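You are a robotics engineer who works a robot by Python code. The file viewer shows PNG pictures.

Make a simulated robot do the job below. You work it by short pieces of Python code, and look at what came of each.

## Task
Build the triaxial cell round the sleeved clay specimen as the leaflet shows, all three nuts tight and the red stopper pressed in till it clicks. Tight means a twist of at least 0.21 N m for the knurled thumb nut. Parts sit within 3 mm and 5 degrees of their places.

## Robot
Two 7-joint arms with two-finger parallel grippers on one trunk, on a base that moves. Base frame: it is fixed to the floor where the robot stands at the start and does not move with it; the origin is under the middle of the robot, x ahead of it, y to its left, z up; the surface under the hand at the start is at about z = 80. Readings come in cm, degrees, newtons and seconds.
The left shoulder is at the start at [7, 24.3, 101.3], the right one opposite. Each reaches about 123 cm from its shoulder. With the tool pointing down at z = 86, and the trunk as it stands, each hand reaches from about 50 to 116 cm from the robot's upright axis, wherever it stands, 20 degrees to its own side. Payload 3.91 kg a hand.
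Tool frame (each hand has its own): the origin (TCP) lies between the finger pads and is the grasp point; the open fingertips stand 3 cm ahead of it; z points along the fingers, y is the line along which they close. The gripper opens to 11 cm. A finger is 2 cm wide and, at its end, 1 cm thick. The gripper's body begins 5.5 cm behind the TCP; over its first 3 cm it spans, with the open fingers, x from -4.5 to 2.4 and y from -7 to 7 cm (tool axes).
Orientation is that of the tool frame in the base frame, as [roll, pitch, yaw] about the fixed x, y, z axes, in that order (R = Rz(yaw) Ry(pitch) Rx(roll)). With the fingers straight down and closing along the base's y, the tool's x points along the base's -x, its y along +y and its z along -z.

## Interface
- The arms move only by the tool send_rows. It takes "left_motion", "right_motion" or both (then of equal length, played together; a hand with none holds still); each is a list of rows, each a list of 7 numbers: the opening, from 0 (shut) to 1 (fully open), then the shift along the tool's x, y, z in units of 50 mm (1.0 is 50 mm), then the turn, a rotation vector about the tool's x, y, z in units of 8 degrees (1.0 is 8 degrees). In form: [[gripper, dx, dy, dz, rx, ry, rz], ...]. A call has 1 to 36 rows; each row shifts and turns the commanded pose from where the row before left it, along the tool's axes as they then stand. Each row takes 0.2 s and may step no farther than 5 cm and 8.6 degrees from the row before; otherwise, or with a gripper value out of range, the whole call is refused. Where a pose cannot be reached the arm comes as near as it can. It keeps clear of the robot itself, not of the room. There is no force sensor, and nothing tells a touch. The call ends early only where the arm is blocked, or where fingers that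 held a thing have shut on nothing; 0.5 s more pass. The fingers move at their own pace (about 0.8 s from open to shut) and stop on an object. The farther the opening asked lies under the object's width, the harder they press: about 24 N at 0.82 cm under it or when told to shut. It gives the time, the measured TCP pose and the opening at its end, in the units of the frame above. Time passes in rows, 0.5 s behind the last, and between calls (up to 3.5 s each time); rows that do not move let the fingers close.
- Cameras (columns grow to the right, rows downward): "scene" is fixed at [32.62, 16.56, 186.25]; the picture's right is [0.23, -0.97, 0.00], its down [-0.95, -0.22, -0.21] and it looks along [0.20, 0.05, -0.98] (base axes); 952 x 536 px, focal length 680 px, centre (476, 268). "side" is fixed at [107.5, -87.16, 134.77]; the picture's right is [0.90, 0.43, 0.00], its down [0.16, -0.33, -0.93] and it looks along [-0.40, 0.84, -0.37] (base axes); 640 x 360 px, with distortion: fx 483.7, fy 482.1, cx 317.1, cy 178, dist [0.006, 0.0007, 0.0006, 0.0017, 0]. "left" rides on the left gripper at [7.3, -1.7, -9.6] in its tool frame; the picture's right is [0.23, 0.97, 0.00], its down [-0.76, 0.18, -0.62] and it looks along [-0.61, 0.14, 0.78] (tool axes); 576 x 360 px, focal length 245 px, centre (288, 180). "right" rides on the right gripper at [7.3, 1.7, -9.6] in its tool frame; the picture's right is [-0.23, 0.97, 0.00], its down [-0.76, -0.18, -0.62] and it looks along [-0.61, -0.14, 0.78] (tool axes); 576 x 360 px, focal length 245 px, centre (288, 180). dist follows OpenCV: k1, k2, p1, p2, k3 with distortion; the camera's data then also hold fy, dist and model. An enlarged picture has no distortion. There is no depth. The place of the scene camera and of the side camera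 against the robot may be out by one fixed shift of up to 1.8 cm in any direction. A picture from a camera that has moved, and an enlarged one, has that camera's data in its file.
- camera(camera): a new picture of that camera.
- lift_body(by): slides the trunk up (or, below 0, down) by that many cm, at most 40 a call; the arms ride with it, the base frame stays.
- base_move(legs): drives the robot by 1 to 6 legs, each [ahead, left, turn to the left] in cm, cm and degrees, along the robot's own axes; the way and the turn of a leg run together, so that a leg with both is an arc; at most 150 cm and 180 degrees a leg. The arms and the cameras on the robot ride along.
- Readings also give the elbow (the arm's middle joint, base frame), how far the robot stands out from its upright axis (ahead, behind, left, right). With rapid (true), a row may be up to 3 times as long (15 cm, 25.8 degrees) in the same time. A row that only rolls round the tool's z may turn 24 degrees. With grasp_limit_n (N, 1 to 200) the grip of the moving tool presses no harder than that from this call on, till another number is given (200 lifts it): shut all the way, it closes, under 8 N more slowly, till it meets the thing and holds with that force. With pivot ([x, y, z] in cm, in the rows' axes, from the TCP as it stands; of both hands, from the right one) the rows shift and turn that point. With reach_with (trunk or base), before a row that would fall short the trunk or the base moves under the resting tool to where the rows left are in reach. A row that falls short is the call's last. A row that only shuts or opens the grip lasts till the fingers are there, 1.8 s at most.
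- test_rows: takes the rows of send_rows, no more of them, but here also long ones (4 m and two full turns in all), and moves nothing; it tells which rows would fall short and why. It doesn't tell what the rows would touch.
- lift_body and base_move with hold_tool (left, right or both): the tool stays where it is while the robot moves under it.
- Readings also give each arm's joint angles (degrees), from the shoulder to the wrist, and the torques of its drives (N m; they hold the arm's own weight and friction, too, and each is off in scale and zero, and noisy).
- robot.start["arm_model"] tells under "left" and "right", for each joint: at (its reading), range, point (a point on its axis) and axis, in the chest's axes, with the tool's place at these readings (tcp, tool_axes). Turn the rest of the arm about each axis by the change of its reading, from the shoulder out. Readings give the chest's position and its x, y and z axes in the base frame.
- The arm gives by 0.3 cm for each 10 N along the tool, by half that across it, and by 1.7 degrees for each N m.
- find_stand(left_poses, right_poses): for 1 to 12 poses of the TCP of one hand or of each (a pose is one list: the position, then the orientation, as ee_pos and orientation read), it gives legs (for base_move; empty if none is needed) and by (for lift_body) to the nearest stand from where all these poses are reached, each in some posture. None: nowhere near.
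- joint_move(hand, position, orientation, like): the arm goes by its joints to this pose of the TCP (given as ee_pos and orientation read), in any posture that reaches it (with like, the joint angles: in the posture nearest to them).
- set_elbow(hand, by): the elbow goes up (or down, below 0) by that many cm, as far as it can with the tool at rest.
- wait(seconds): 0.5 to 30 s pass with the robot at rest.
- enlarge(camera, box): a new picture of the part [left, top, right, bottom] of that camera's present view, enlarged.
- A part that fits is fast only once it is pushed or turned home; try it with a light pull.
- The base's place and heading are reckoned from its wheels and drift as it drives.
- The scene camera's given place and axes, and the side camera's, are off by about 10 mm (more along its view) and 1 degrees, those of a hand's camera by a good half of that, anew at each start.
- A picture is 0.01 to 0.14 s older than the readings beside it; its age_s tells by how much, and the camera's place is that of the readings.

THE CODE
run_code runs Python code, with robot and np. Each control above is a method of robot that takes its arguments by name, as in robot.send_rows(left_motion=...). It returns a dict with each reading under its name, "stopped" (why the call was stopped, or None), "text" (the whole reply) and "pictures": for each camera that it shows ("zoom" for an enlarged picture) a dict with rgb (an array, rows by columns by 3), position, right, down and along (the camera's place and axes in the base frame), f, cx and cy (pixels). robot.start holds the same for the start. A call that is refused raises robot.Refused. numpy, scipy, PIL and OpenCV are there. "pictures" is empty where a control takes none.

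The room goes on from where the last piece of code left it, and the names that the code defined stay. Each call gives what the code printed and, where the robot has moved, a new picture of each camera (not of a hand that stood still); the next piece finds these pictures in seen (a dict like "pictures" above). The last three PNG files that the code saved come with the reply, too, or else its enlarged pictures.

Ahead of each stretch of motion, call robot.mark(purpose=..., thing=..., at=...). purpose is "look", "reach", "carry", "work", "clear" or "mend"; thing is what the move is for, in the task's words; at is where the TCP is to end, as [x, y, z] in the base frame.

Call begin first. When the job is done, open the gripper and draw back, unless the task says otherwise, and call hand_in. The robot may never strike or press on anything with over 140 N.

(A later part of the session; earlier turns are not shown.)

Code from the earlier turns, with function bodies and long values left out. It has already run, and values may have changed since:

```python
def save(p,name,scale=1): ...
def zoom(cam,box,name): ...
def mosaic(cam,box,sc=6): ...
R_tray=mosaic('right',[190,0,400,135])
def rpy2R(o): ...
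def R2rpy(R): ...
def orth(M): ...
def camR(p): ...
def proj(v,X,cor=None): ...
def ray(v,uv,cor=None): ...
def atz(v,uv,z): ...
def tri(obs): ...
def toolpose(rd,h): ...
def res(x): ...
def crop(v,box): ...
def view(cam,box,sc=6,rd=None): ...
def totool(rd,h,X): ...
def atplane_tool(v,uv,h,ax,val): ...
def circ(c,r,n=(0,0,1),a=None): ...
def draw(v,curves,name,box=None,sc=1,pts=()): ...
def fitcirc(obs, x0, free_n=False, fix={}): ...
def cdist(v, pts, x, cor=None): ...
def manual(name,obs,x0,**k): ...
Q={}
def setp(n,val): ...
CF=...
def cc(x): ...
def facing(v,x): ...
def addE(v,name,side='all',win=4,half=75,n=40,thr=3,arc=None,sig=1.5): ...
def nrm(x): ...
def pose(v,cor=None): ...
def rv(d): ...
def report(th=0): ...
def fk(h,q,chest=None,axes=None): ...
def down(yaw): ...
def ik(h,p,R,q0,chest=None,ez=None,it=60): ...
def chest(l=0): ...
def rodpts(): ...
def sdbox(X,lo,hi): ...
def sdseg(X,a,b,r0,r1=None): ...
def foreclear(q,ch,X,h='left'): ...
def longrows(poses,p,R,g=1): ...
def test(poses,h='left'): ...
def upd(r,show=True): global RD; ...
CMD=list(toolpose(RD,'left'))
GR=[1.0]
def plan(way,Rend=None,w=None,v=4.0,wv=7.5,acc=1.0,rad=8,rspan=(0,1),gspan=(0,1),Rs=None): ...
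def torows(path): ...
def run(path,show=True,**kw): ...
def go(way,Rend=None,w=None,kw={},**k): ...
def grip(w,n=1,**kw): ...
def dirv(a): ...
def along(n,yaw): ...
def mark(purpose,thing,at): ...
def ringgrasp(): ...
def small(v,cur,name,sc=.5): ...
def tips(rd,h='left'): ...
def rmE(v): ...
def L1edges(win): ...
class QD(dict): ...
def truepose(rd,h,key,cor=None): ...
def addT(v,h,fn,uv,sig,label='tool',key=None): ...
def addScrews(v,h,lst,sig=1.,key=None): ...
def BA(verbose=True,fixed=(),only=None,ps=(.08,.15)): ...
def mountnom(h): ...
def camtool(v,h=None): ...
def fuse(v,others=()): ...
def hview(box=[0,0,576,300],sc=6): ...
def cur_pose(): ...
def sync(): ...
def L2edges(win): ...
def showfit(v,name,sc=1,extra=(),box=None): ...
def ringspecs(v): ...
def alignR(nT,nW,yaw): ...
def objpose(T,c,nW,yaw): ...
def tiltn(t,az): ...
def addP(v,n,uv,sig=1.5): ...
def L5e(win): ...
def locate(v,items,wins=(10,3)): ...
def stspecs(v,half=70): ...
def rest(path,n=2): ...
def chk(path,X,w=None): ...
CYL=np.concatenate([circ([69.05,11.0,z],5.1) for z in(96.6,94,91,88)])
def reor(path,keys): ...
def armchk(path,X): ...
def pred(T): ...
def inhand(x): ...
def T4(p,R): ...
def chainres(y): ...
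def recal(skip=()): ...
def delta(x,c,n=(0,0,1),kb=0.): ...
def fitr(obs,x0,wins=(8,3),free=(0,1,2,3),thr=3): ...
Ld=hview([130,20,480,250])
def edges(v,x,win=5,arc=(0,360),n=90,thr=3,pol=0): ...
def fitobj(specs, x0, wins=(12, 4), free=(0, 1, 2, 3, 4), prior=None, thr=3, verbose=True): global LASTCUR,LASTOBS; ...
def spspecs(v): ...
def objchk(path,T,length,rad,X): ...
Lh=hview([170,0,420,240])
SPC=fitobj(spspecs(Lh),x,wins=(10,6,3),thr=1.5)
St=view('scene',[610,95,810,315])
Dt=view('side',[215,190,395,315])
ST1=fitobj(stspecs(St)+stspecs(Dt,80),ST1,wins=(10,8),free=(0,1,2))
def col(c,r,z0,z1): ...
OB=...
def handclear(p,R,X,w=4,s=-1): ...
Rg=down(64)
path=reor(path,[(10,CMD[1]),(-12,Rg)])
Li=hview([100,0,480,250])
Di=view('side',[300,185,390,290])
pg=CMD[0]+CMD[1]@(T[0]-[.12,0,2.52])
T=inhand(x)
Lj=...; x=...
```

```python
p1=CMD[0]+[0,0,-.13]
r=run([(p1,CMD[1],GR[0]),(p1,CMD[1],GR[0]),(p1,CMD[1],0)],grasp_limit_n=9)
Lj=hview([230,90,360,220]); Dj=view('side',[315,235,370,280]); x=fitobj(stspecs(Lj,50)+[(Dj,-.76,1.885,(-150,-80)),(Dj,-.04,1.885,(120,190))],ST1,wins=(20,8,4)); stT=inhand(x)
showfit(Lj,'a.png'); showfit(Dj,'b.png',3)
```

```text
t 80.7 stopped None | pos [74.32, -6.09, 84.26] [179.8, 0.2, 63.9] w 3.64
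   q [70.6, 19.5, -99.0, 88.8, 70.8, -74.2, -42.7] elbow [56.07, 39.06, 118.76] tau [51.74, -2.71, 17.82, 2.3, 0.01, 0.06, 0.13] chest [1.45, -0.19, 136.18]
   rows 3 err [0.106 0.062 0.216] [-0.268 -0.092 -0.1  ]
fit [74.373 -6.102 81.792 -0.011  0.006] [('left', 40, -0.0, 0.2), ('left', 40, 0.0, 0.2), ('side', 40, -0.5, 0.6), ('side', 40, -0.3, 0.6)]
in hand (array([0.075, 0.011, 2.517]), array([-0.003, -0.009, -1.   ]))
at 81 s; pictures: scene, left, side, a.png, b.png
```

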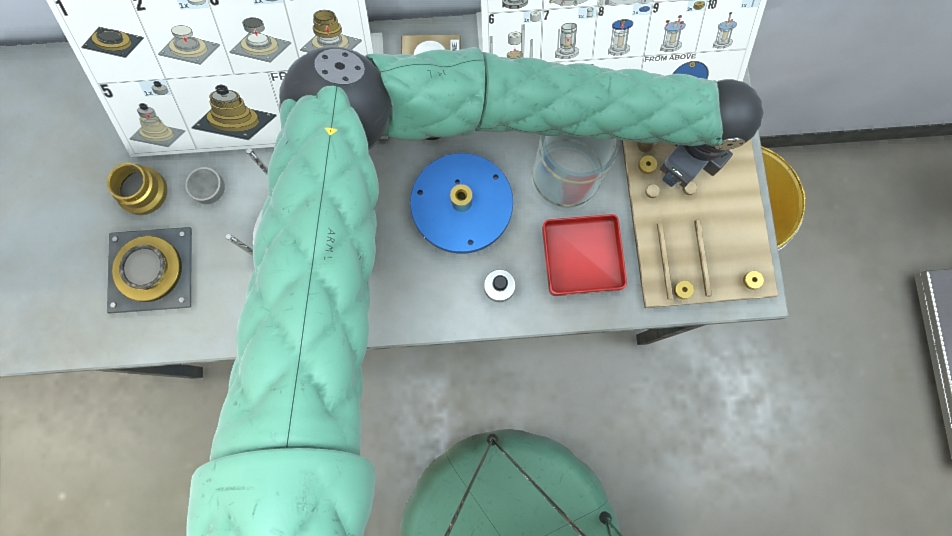

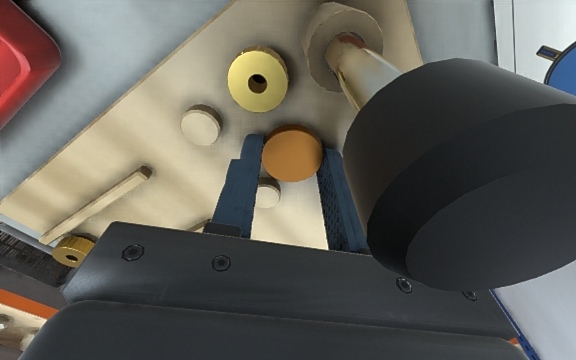

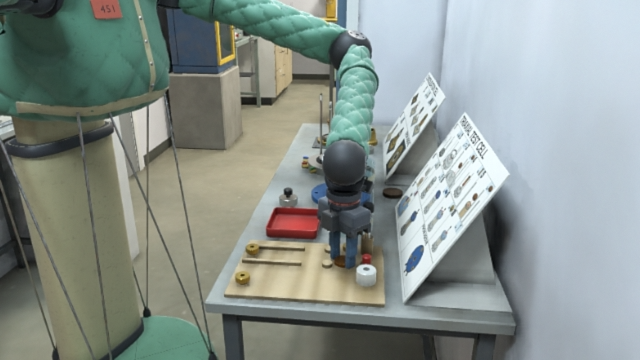

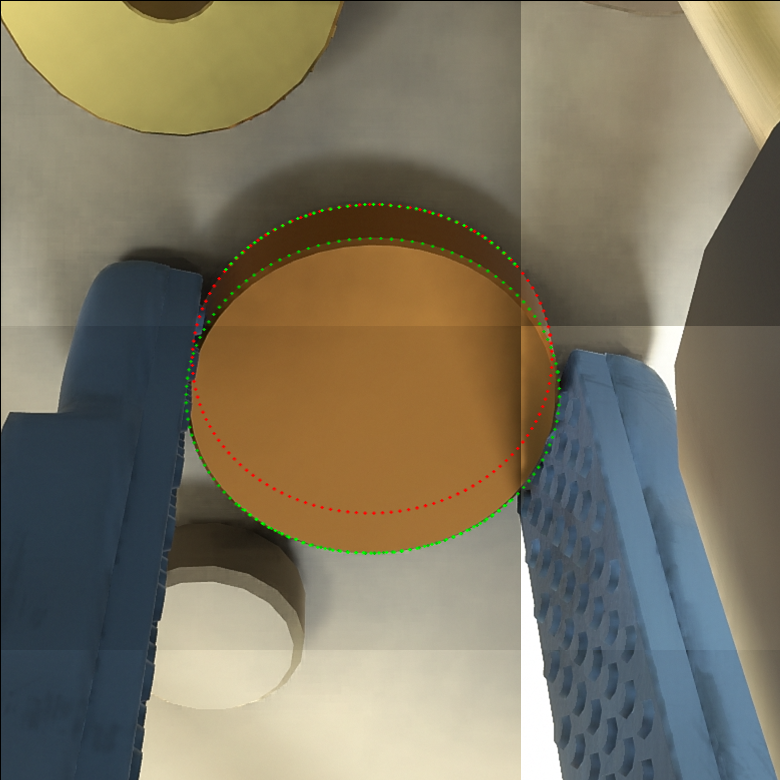

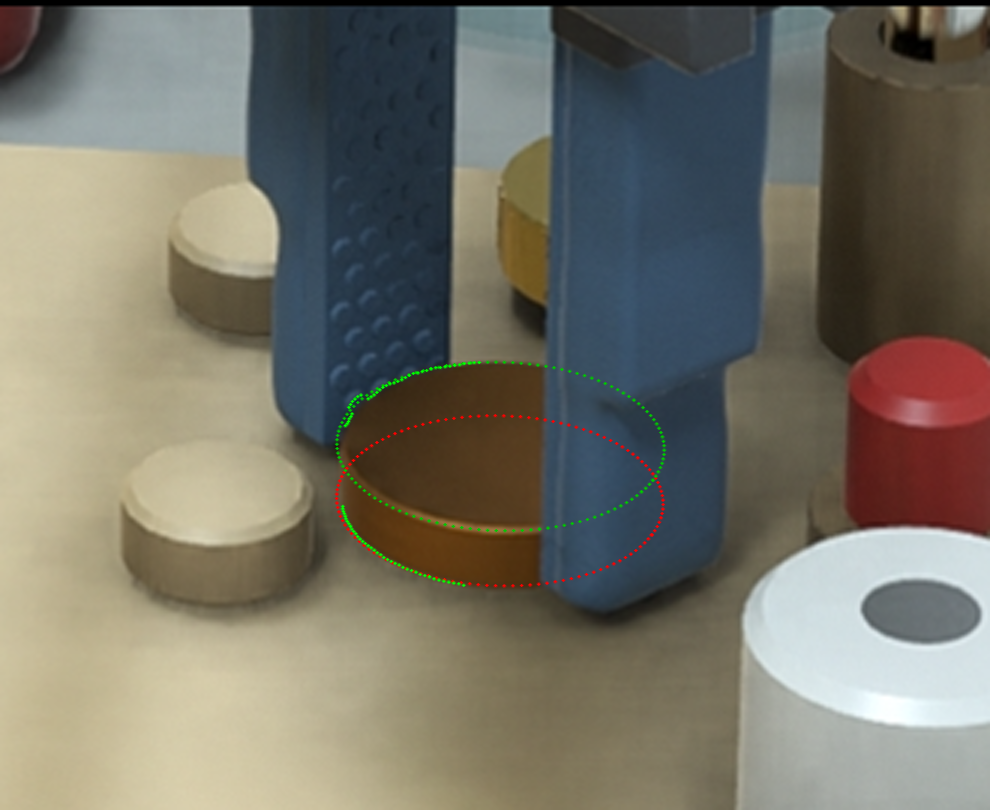

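```python
stT=(np.array([.07,0.005,2.53]),np.array([0,0,-1.]))
pB,RB=objpose(stT,SPC[:3]+[0,0,.8+.6],[0,0,1],95.3)
path=plan([(CMD[0][0],CMD[0][1],105),(62,22,109),(pB[0],pB[1],110.5),pB],RB,rad=[8,12,4.5],acc=.55,v=3.8)
path=reor(path,[(12,CMD[1]),(-14,RB)])
print(len(path),chk(path,rodpts(),3.8),{k:chk(path,OB[k],3.8) for k in OB},objchk(path,stT,.1,2,rodpts()))
assert chk(path,rodpts(),3.8)[0]>1 and chk(path,CYL,3.8)[0]>1
mark('carry','upper porous stone',pB-[0,0,.9])
r=run(rest(path,2))
Lk=hview([170,0,420,240]); Dk=view('side',[310,85,365,135]); Sk=view('scene',[250,180,340,260])
locate(Lk,[('spigtop',(0,200))],wins=(10,3)); print(cur_pose()[0]-CMD[0])
xs=fitobj([(Lk,-.30,2.28,'near',55,-1),(Lk,-9.66,2.28,'near',65,-1)],SPC,wins=(8,3),free=(0,1))
x=fitobj(stspecs(Lk,50)+[(Dk,-.76,1.885,(-90,-30))],pred(stT),wins=(12,6,4)); inhand(x)
x=fitobj(stspecs(Lk,50),pred(stT),wins=(12,6,4),free=(0,1,2)); inhand(x)
showfit(Lk,'a.png',.7); showfit(Dk,'b.png',3); showfit(Sk,'c.png',2)
```

```text
30 (2.22, 'body') {'ram': (1.52, 'cam'), 'stop': (0.76, 'fing'), 'nutA': (1.84, 'fing'), 'peg1': (1.05, 'fing'), 'peg2': (1.24, 'fing'), 'cap': (2.69, 'fing'), 'cyl': (3.39, 'cam')} 2.65
t 88.0 stopped None | pos [49.03, 48.1, 99.72] [179.7, 0.2, 95.3] w 3.64
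   q [71.3, 89.1, -93.8, 130.7, 74.2, -72.8, -40.8] elbow [11.22, 78.49, 134.92] tau [20.07, 10.49, 16.97, 1.95, -0.08, 0.08, 0.17] chest [0.95, 0.39, 136.18]
   rows 32 err [ 0.127 -0.084 -0.015] [-0.171 -0.317  0.001]
locate [-0.069 -0.005 -0.019 -0.007  0.07   0.001] [('spigtop', 40, 0.2)]
[ 0.092 -0.081  0.042]
fit [48.906 48.249 95.805  0.     0.   ] [('left', 40, -0.0, 0.2), ('left', 40, 0.1, 0.3)]
fit [48.997 48.192 97.312  0.001 -0.008] [('left', 40, -0.0, 0.2), ('left', 40, -0.0, 0.2), ('side', 40, -0.0, 0.0)]
in hand (array([0.098, 0.002, 2.463]), array([-0.013,  0.003, -1.   ]))
fit [49.006 48.167 97.258 -0.003  0.004] [('left', 40, -0.0, 0.0), ('left', 40, 0.0, 0.1)]
in hand (array([0.073, 0.009, 2.518]), array([-0., -0., -1.]))
at 88 s; pictures: scene, right, left, side, a.png, b.png, c.png
```

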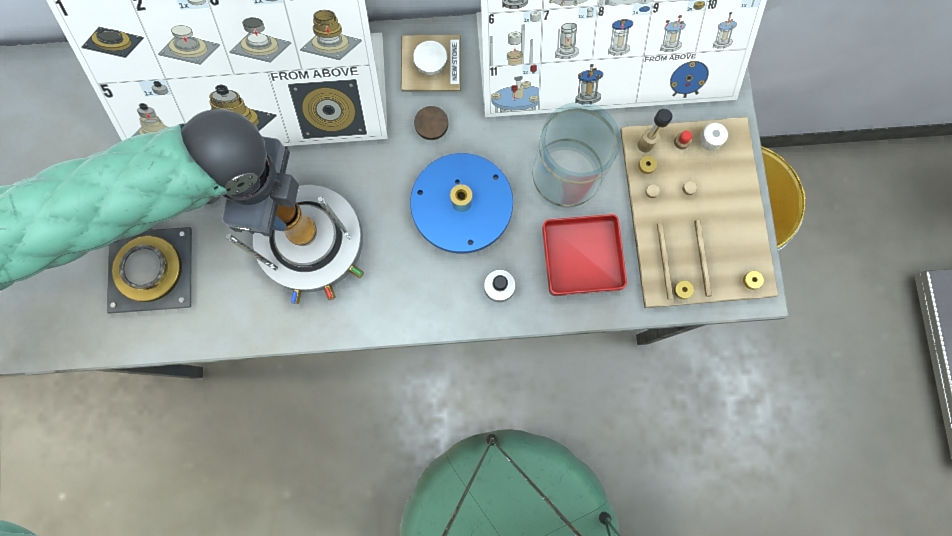

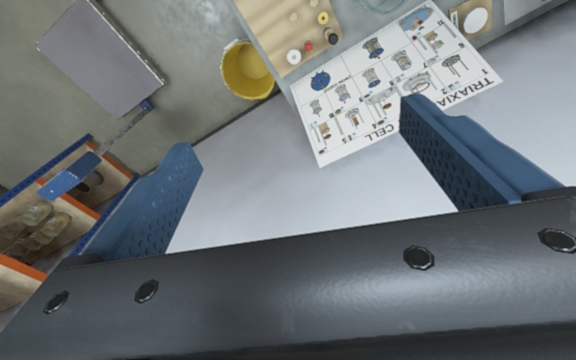

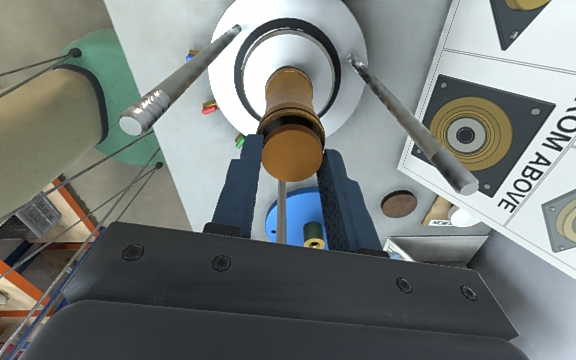

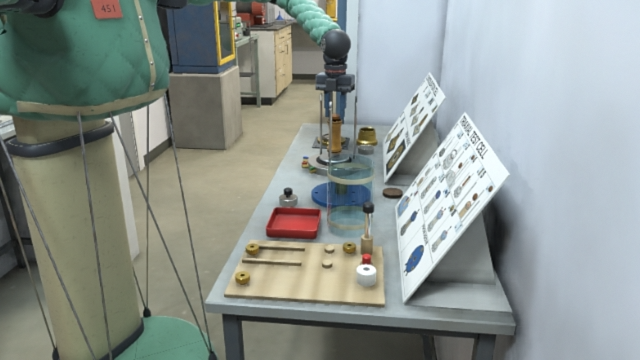

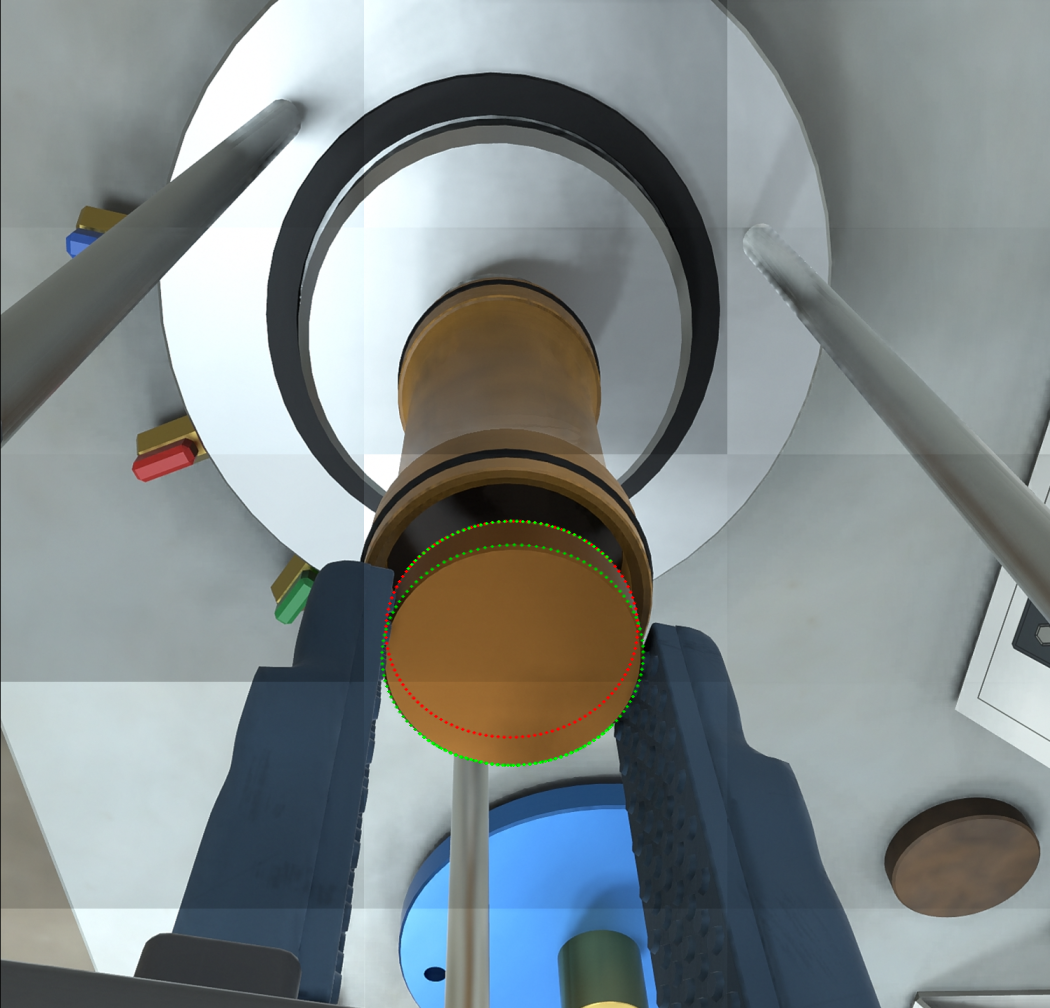

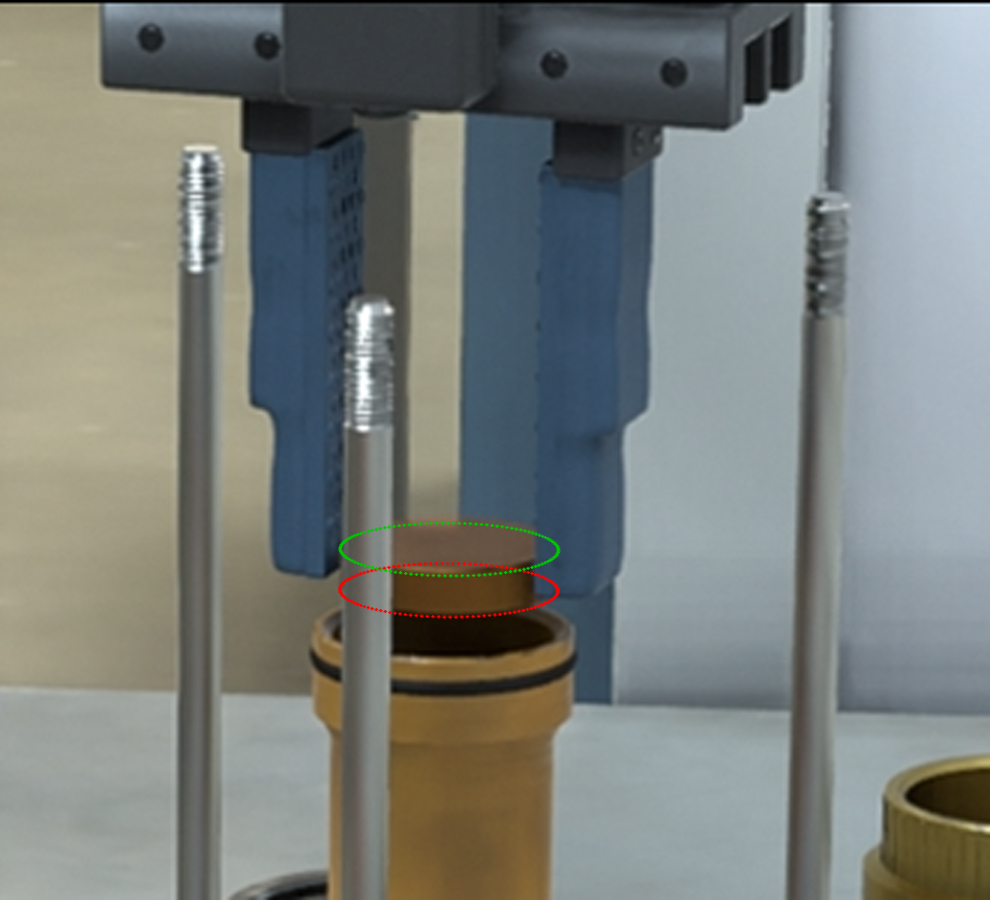

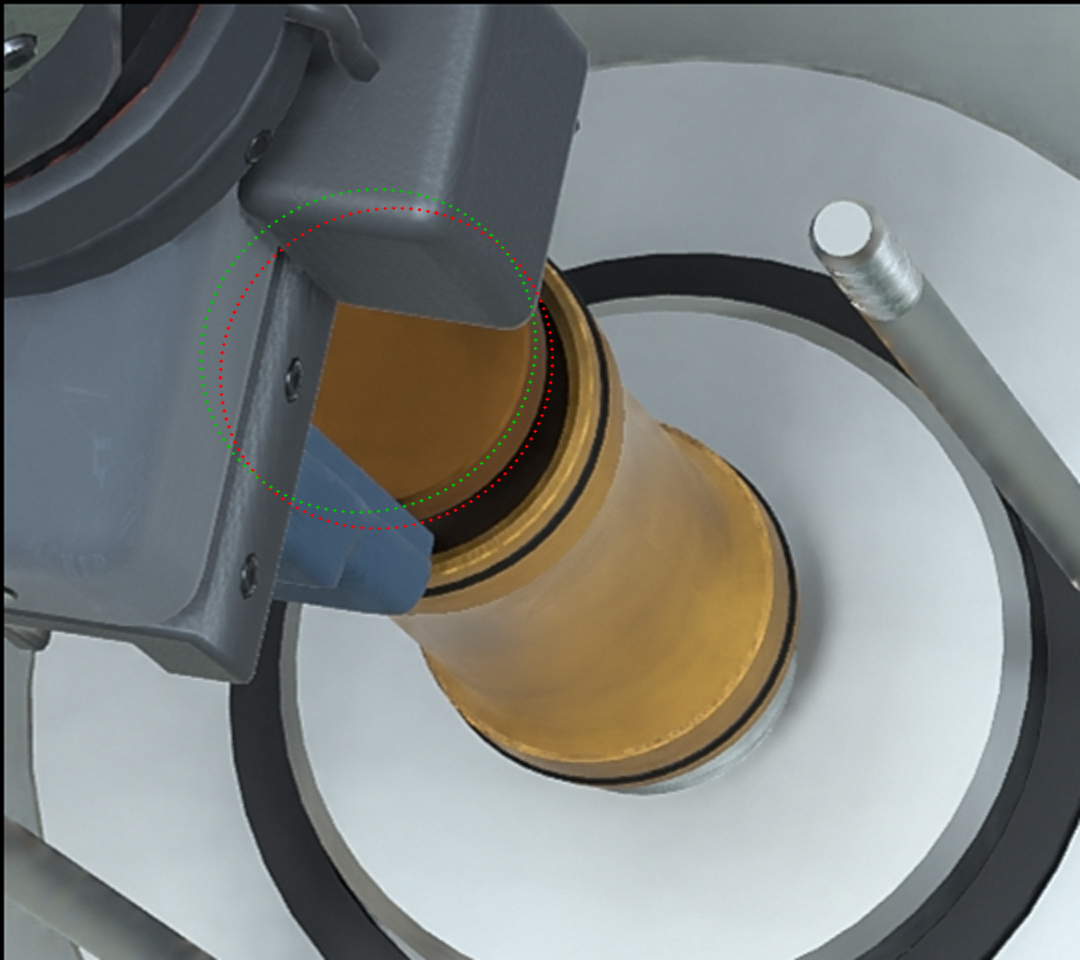

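```python
x=np.array([49.0,48.19,97.3,-.002,0.])
pB,RB=delta(x,[*SPC[:2],96.38],kb=.25)
r=run(rest(plan([pB+[0,0,.45],pB],RB,v=.25,acc=.15,rad=.2),1))
Lk=hview([200,0,380,220]); Dk=view('side',[310,85,365,135]); Sk=view('scene',[250,180,340,260])
locate(Lk,[('spigtop',(0,200))],wins=(10,3)); print(cur_pose()[0]-CMD[0])
xs=fitobj([(Lk,-.30,2.28,'near',55,-1),(Lk,-9.66,2.28,'near',65,-1)],SPC,wins=(8,3),free=(0,1))
x=fitobj([(Lk,-.04,1.885,'far',80)],pred(stT),wins=(12,6,4),free=(0,1)); inhand(x)
showfit(Lk,'a.png',.7); showfit(Dk,'b.png',3)
```

```text
t 89.5 stopped None | pos [48.81, 48.22, 98.86] [179.8, 0.2, 95.3] w 3.64
   q [70.5, 88.8, -94.2, 130.2, 73.5, -72.0, -40.7] elbow [11.51, 78.05, 134.48] tau [21.28, 11.52, 16.1, 1.31, -0.06, 0.22, 0.33] chest [0.95, 0.39, 136.18]
   rows 7 err [-0.022 -0.008  0.035] [-0.181 -0.332  0.001]
locate [-0.014  0.034 -0.005  0.033  0.018 -0.   ] [('spigtop', 40, 0.2)]
[0.065 0.01  0.001]
fit [48.883 48.247 95.805  0.     0.   ] [('left', 40, 0.0, 0.3), ('left', 40, 0.3, 0.5)]
fit [48.891 48.279 96.296 -0.003  0.003] [('left', 33, -0.2, 0.8)]
in hand (array([ 0.051, -0.009,  2.53 ]), array([ 0., -0., -1.]))
at 90 s; pictures: scene, left, side, a.png, b.png
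```

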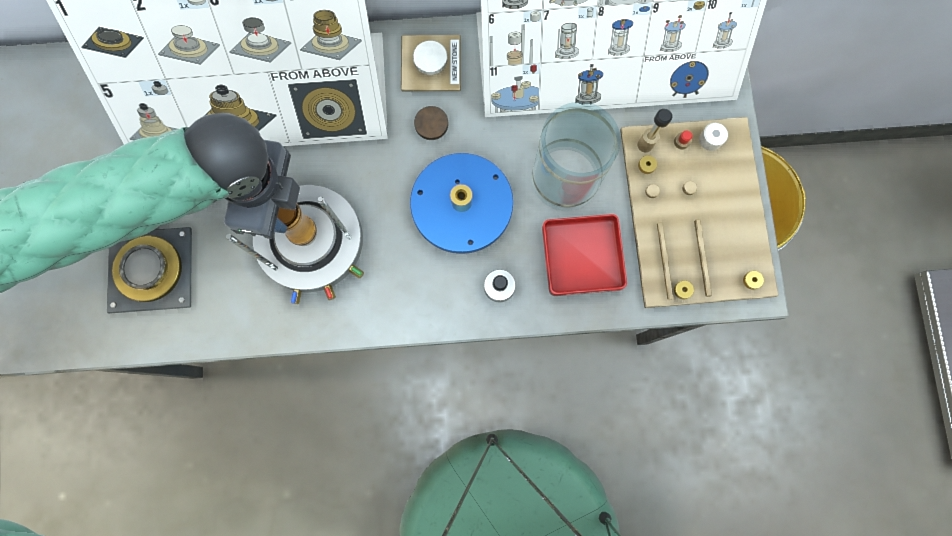

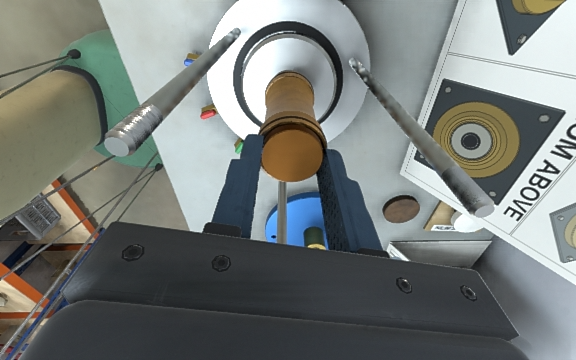

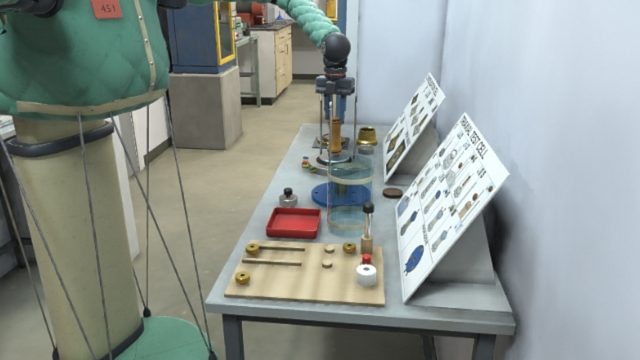

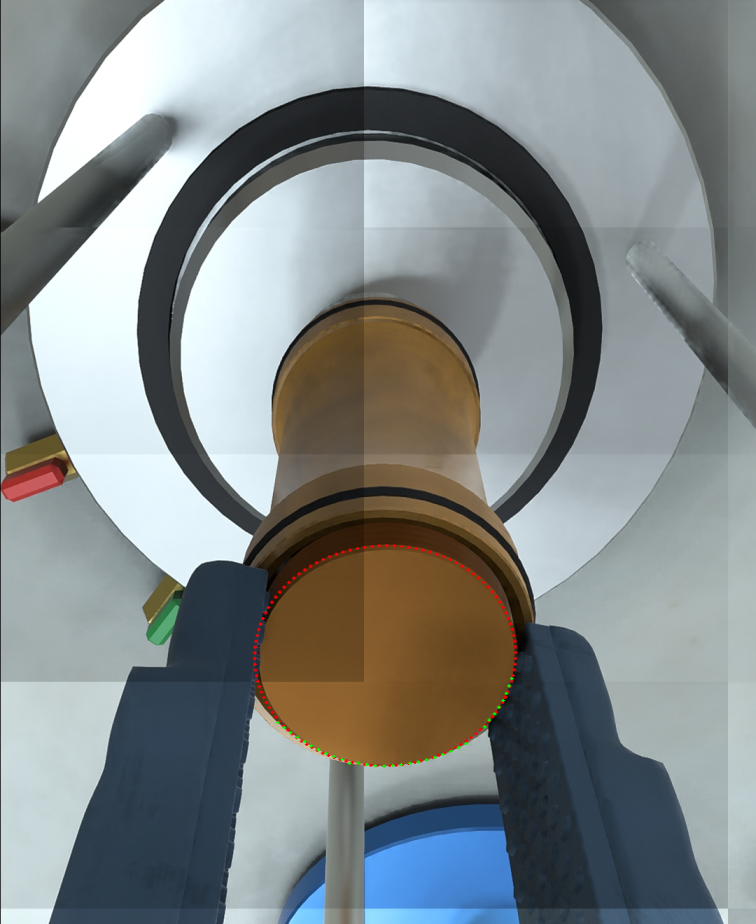

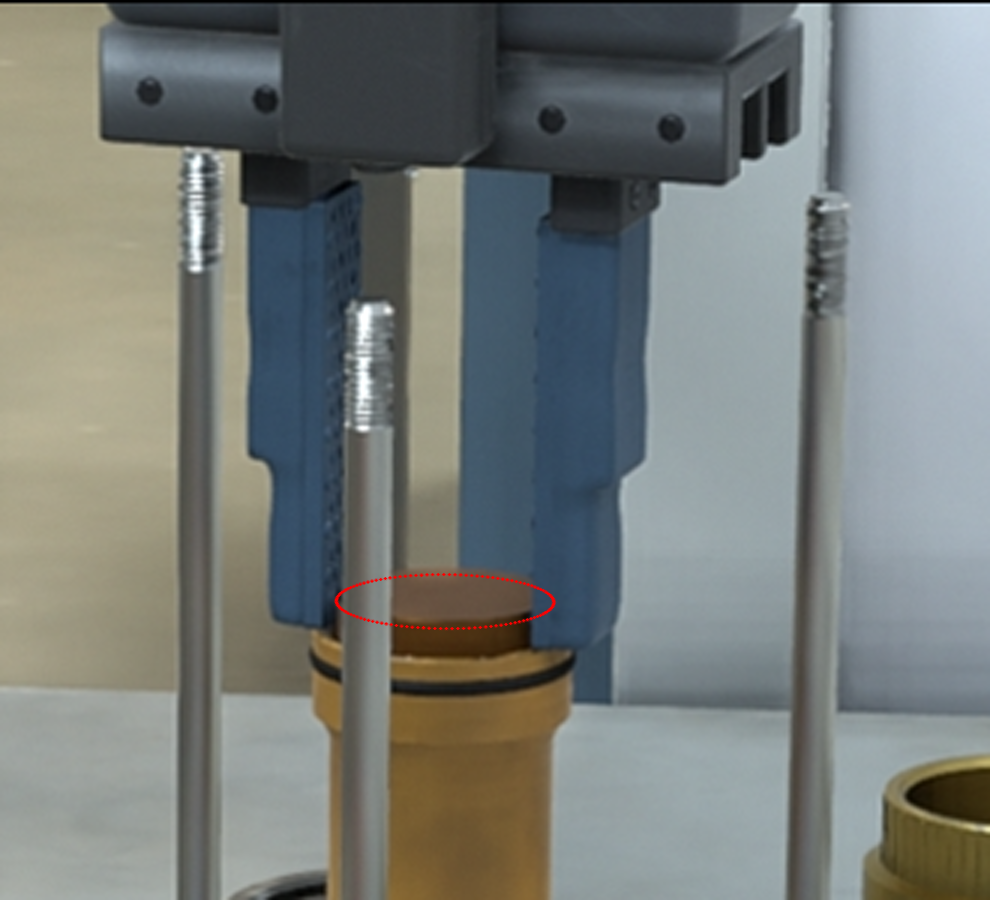

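```python
mark('clear','upper porous stone',[CMD[0][0],CMD[0][1],108])
r=grip(5.4)
Ll=hview([200,0,380,220]); Sl=view('scene',[250,180,340,260])
locate(Ll,[('spigtop',(0,200))],wins=(10,3))
SPC=fitobj([(Ll,-.30,2.28,'near',55,-1),(Ll,-9.66,2.28,'near',65,-1)],SPC,wins=(8,3),free=(0,1))
draw(Ll,[circ(SPC[:3]+[0,0,-.64],1.885),circ(SPC[:3]+[0,0,-.15],1.95)],'a.png',box=[250,600,850,1200],sc=1.8); draw(Sl,[circ(SPC[:3]+[0,0,-.64],1.885)],'b.png',sc=2)
```

```text
t 90.4 stopped None | pos [48.78, 48.24, 98.83] [179.8, 0.2, 95.3] w 5.42
   q [70.5, 88.9, -94.2, 130.2, 73.6, -71.9, -40.8] elbow [11.63, 78.01, 134.73] tau [21.11, 11.8, 17.47, 1.54, 0.12, 0.09, 0.24] chest [0.96, 0.39, 136.18]
   rows 1 err [-0.052  0.012  0.005] [-0.181 -0.332  0.001]
locate [-0.017  0.037 -0.01   0.034  0.023 -0.   ] [('spigtop', 40, 0.2)]
fit [48.888 48.247 95.805  0.     0.   ] [('left', 40, 0.0, 0.3), ('left', 40, 0.1, 0.5)]
at 90 s; pictures: scene, left, side, a.png, b.png
```

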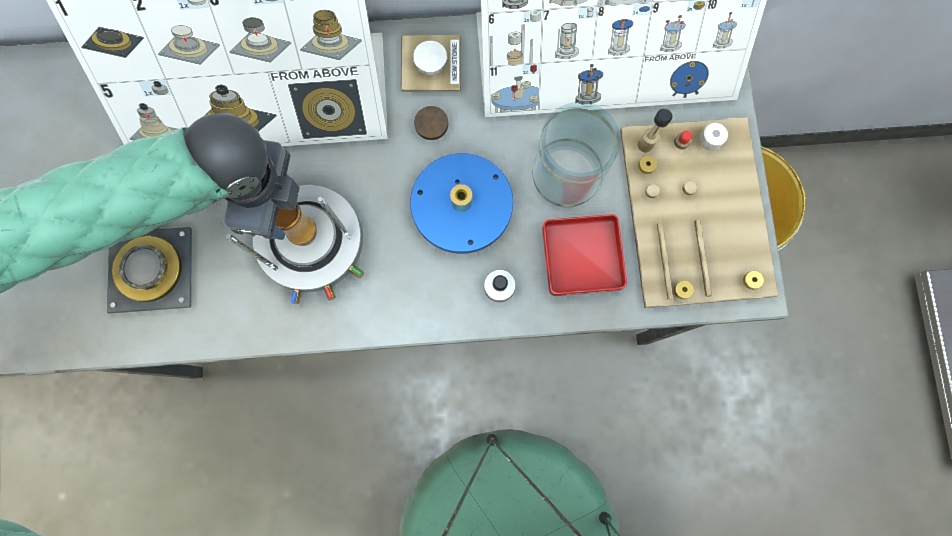

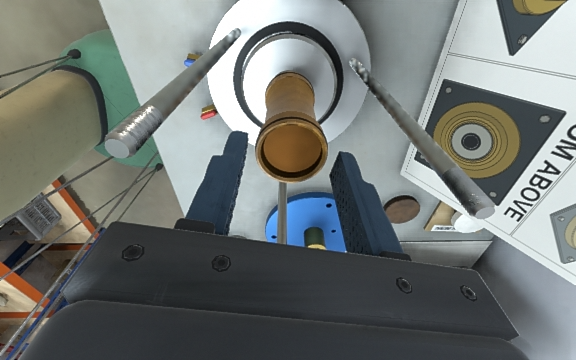

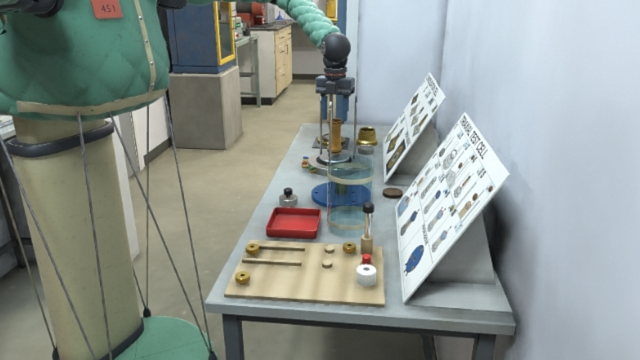

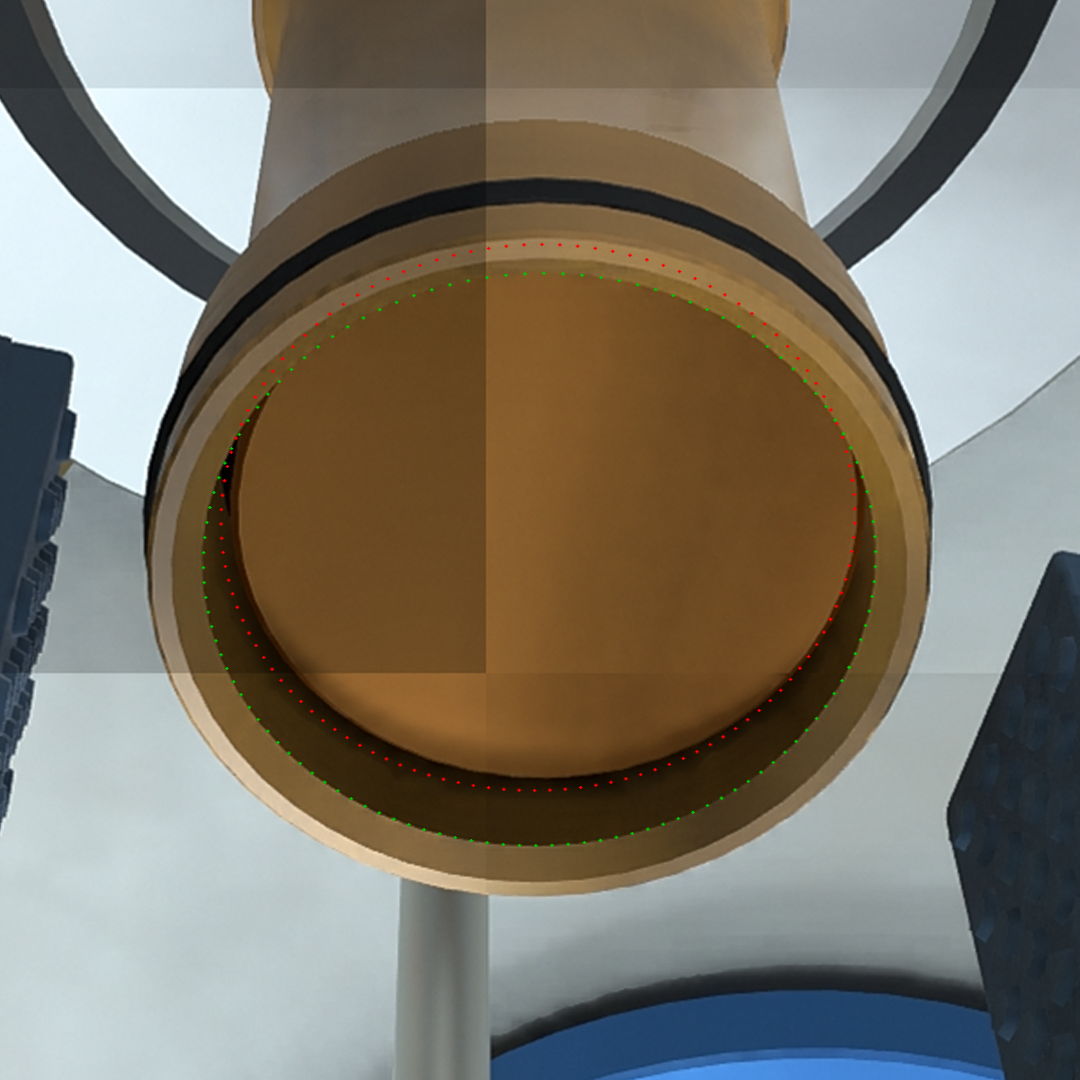

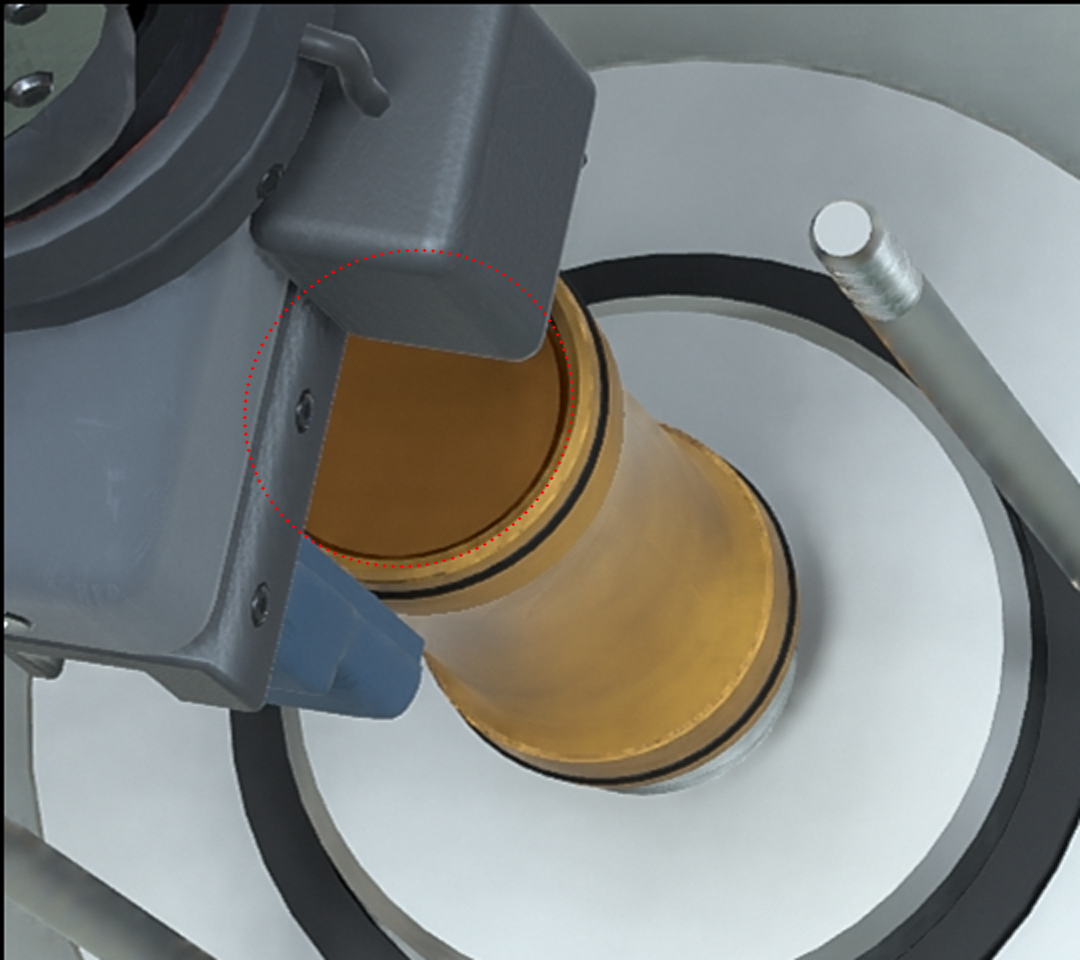

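```python
CP=np.r_[Q['cap'],0,0]
Rg=down(103); pg=CP[:3]+[-.12,0,1.2]
path=plan([(CMD[0][0],CMD[0][1],110),(63,22,109),(pg[0],pg[1],102),pg],Rg,5.6,rad=[4,12,8],acc=.6,v=3.8,gspan=(.3,1))
path=reor(path,[(10,CMD[1]),(-12,Rg)])
print(len(path),chk(path,rodpts()),{k:chk(path,OB[k]) for k in OB},armchk(path,CYL))
assert chk(path,rodpts())[0]>.7 and chk(path,CYL)[0]>1 and chk(path,OB['ram'])[0]>1
mark('reach','top cap',pg)
r=run(rest(path,2))
Lm=hview([220,80,370,230]); Dm=view('side',[335,235,395,300])
print(cur_pose()[0]-CMD[0])
co=fitr([(St,'far',80),(Dt,'far',80),(R_tray,'far',80),(Ld,'far',70)],[*CP[:2],83.6,1.88],wins=(5,3),free=(2,3))
ci=fitr([(St,'near',80),(Dt,'near',80),(R_tray,'near',80),(Ld,'near',70)],[*CP[:2],83.8,1.7],wins=(4,3),free=(3,))
x=fitobj([(Lm,0,.64,'all',0,1)],CP,wins=(25,8,4),free=(0,1,2)); inhand(x)
draw(Lm,[circ(x[:3]+[0,0,h],r) for h,r in((0,.64),(0,ci[3]),(-.2,1.885),(-2.7,1.885))],'a.png'); draw(Dm,[circ(CP[:3]+[0,0,h],r) for h,r in((0,.64),(0,ci[3]),(-.2,1.885),(-2.7,1.885))],'b.png',sc=3)
```

```text
31 (1.68, 'body') {'ram': (1.88, 'cam'), 'stop': (3.04, 'fing'), 'nutA': (8.19, 'fing'), 'peg1': (8.97, 'fing'), 'peg2': (4.08, 'fing'), 'cap': (0.78, 'fing'), 'cyl': (5.39, 'fing')} (np.float64(6.0), array([ 69.,  12., -94.,  76.,  72., -77., -11.]))
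t 97.7 stopped None | pos [81.11, -10.24, 85.39] [179.9, -0.2, 102.8] w 5.42
   q [70.9, 12.7, -96.2, 76.4, 73.1, -75.7, -10.3] elbow [57.68, 32.22, 118.43] tau [54.97, -3.78, 19.54, 2.1, 0.17, -0.01, 0.08] chest [1.49, -0.37, 136.37]
   rows 33 err [0.214 0.228 0.392] [ 0.217 -0.053 -0.2  ]
[0.245 0.147 0.383]
[ 81.016 -10.468  83.619   1.888] [(40, 0.24), (40, 0.48), (40, 0.24), (40, 0.23)]
[ 81.016 -10.468  83.8     1.702] [(14, 0.5), (18, 0.49), (40, 0.25), (40, 0.25)]
fit [ 80.898 -10.13   84.219   0.      0.   ] [('left', 16, -0.0, 0.2)]
in hand (array([ 0.237, -0.196,  1.162]), array([ 0.003,  0.002, -1.   ]))
at 98 s; pictures: scene, right, left, side, a.png, b.png
```

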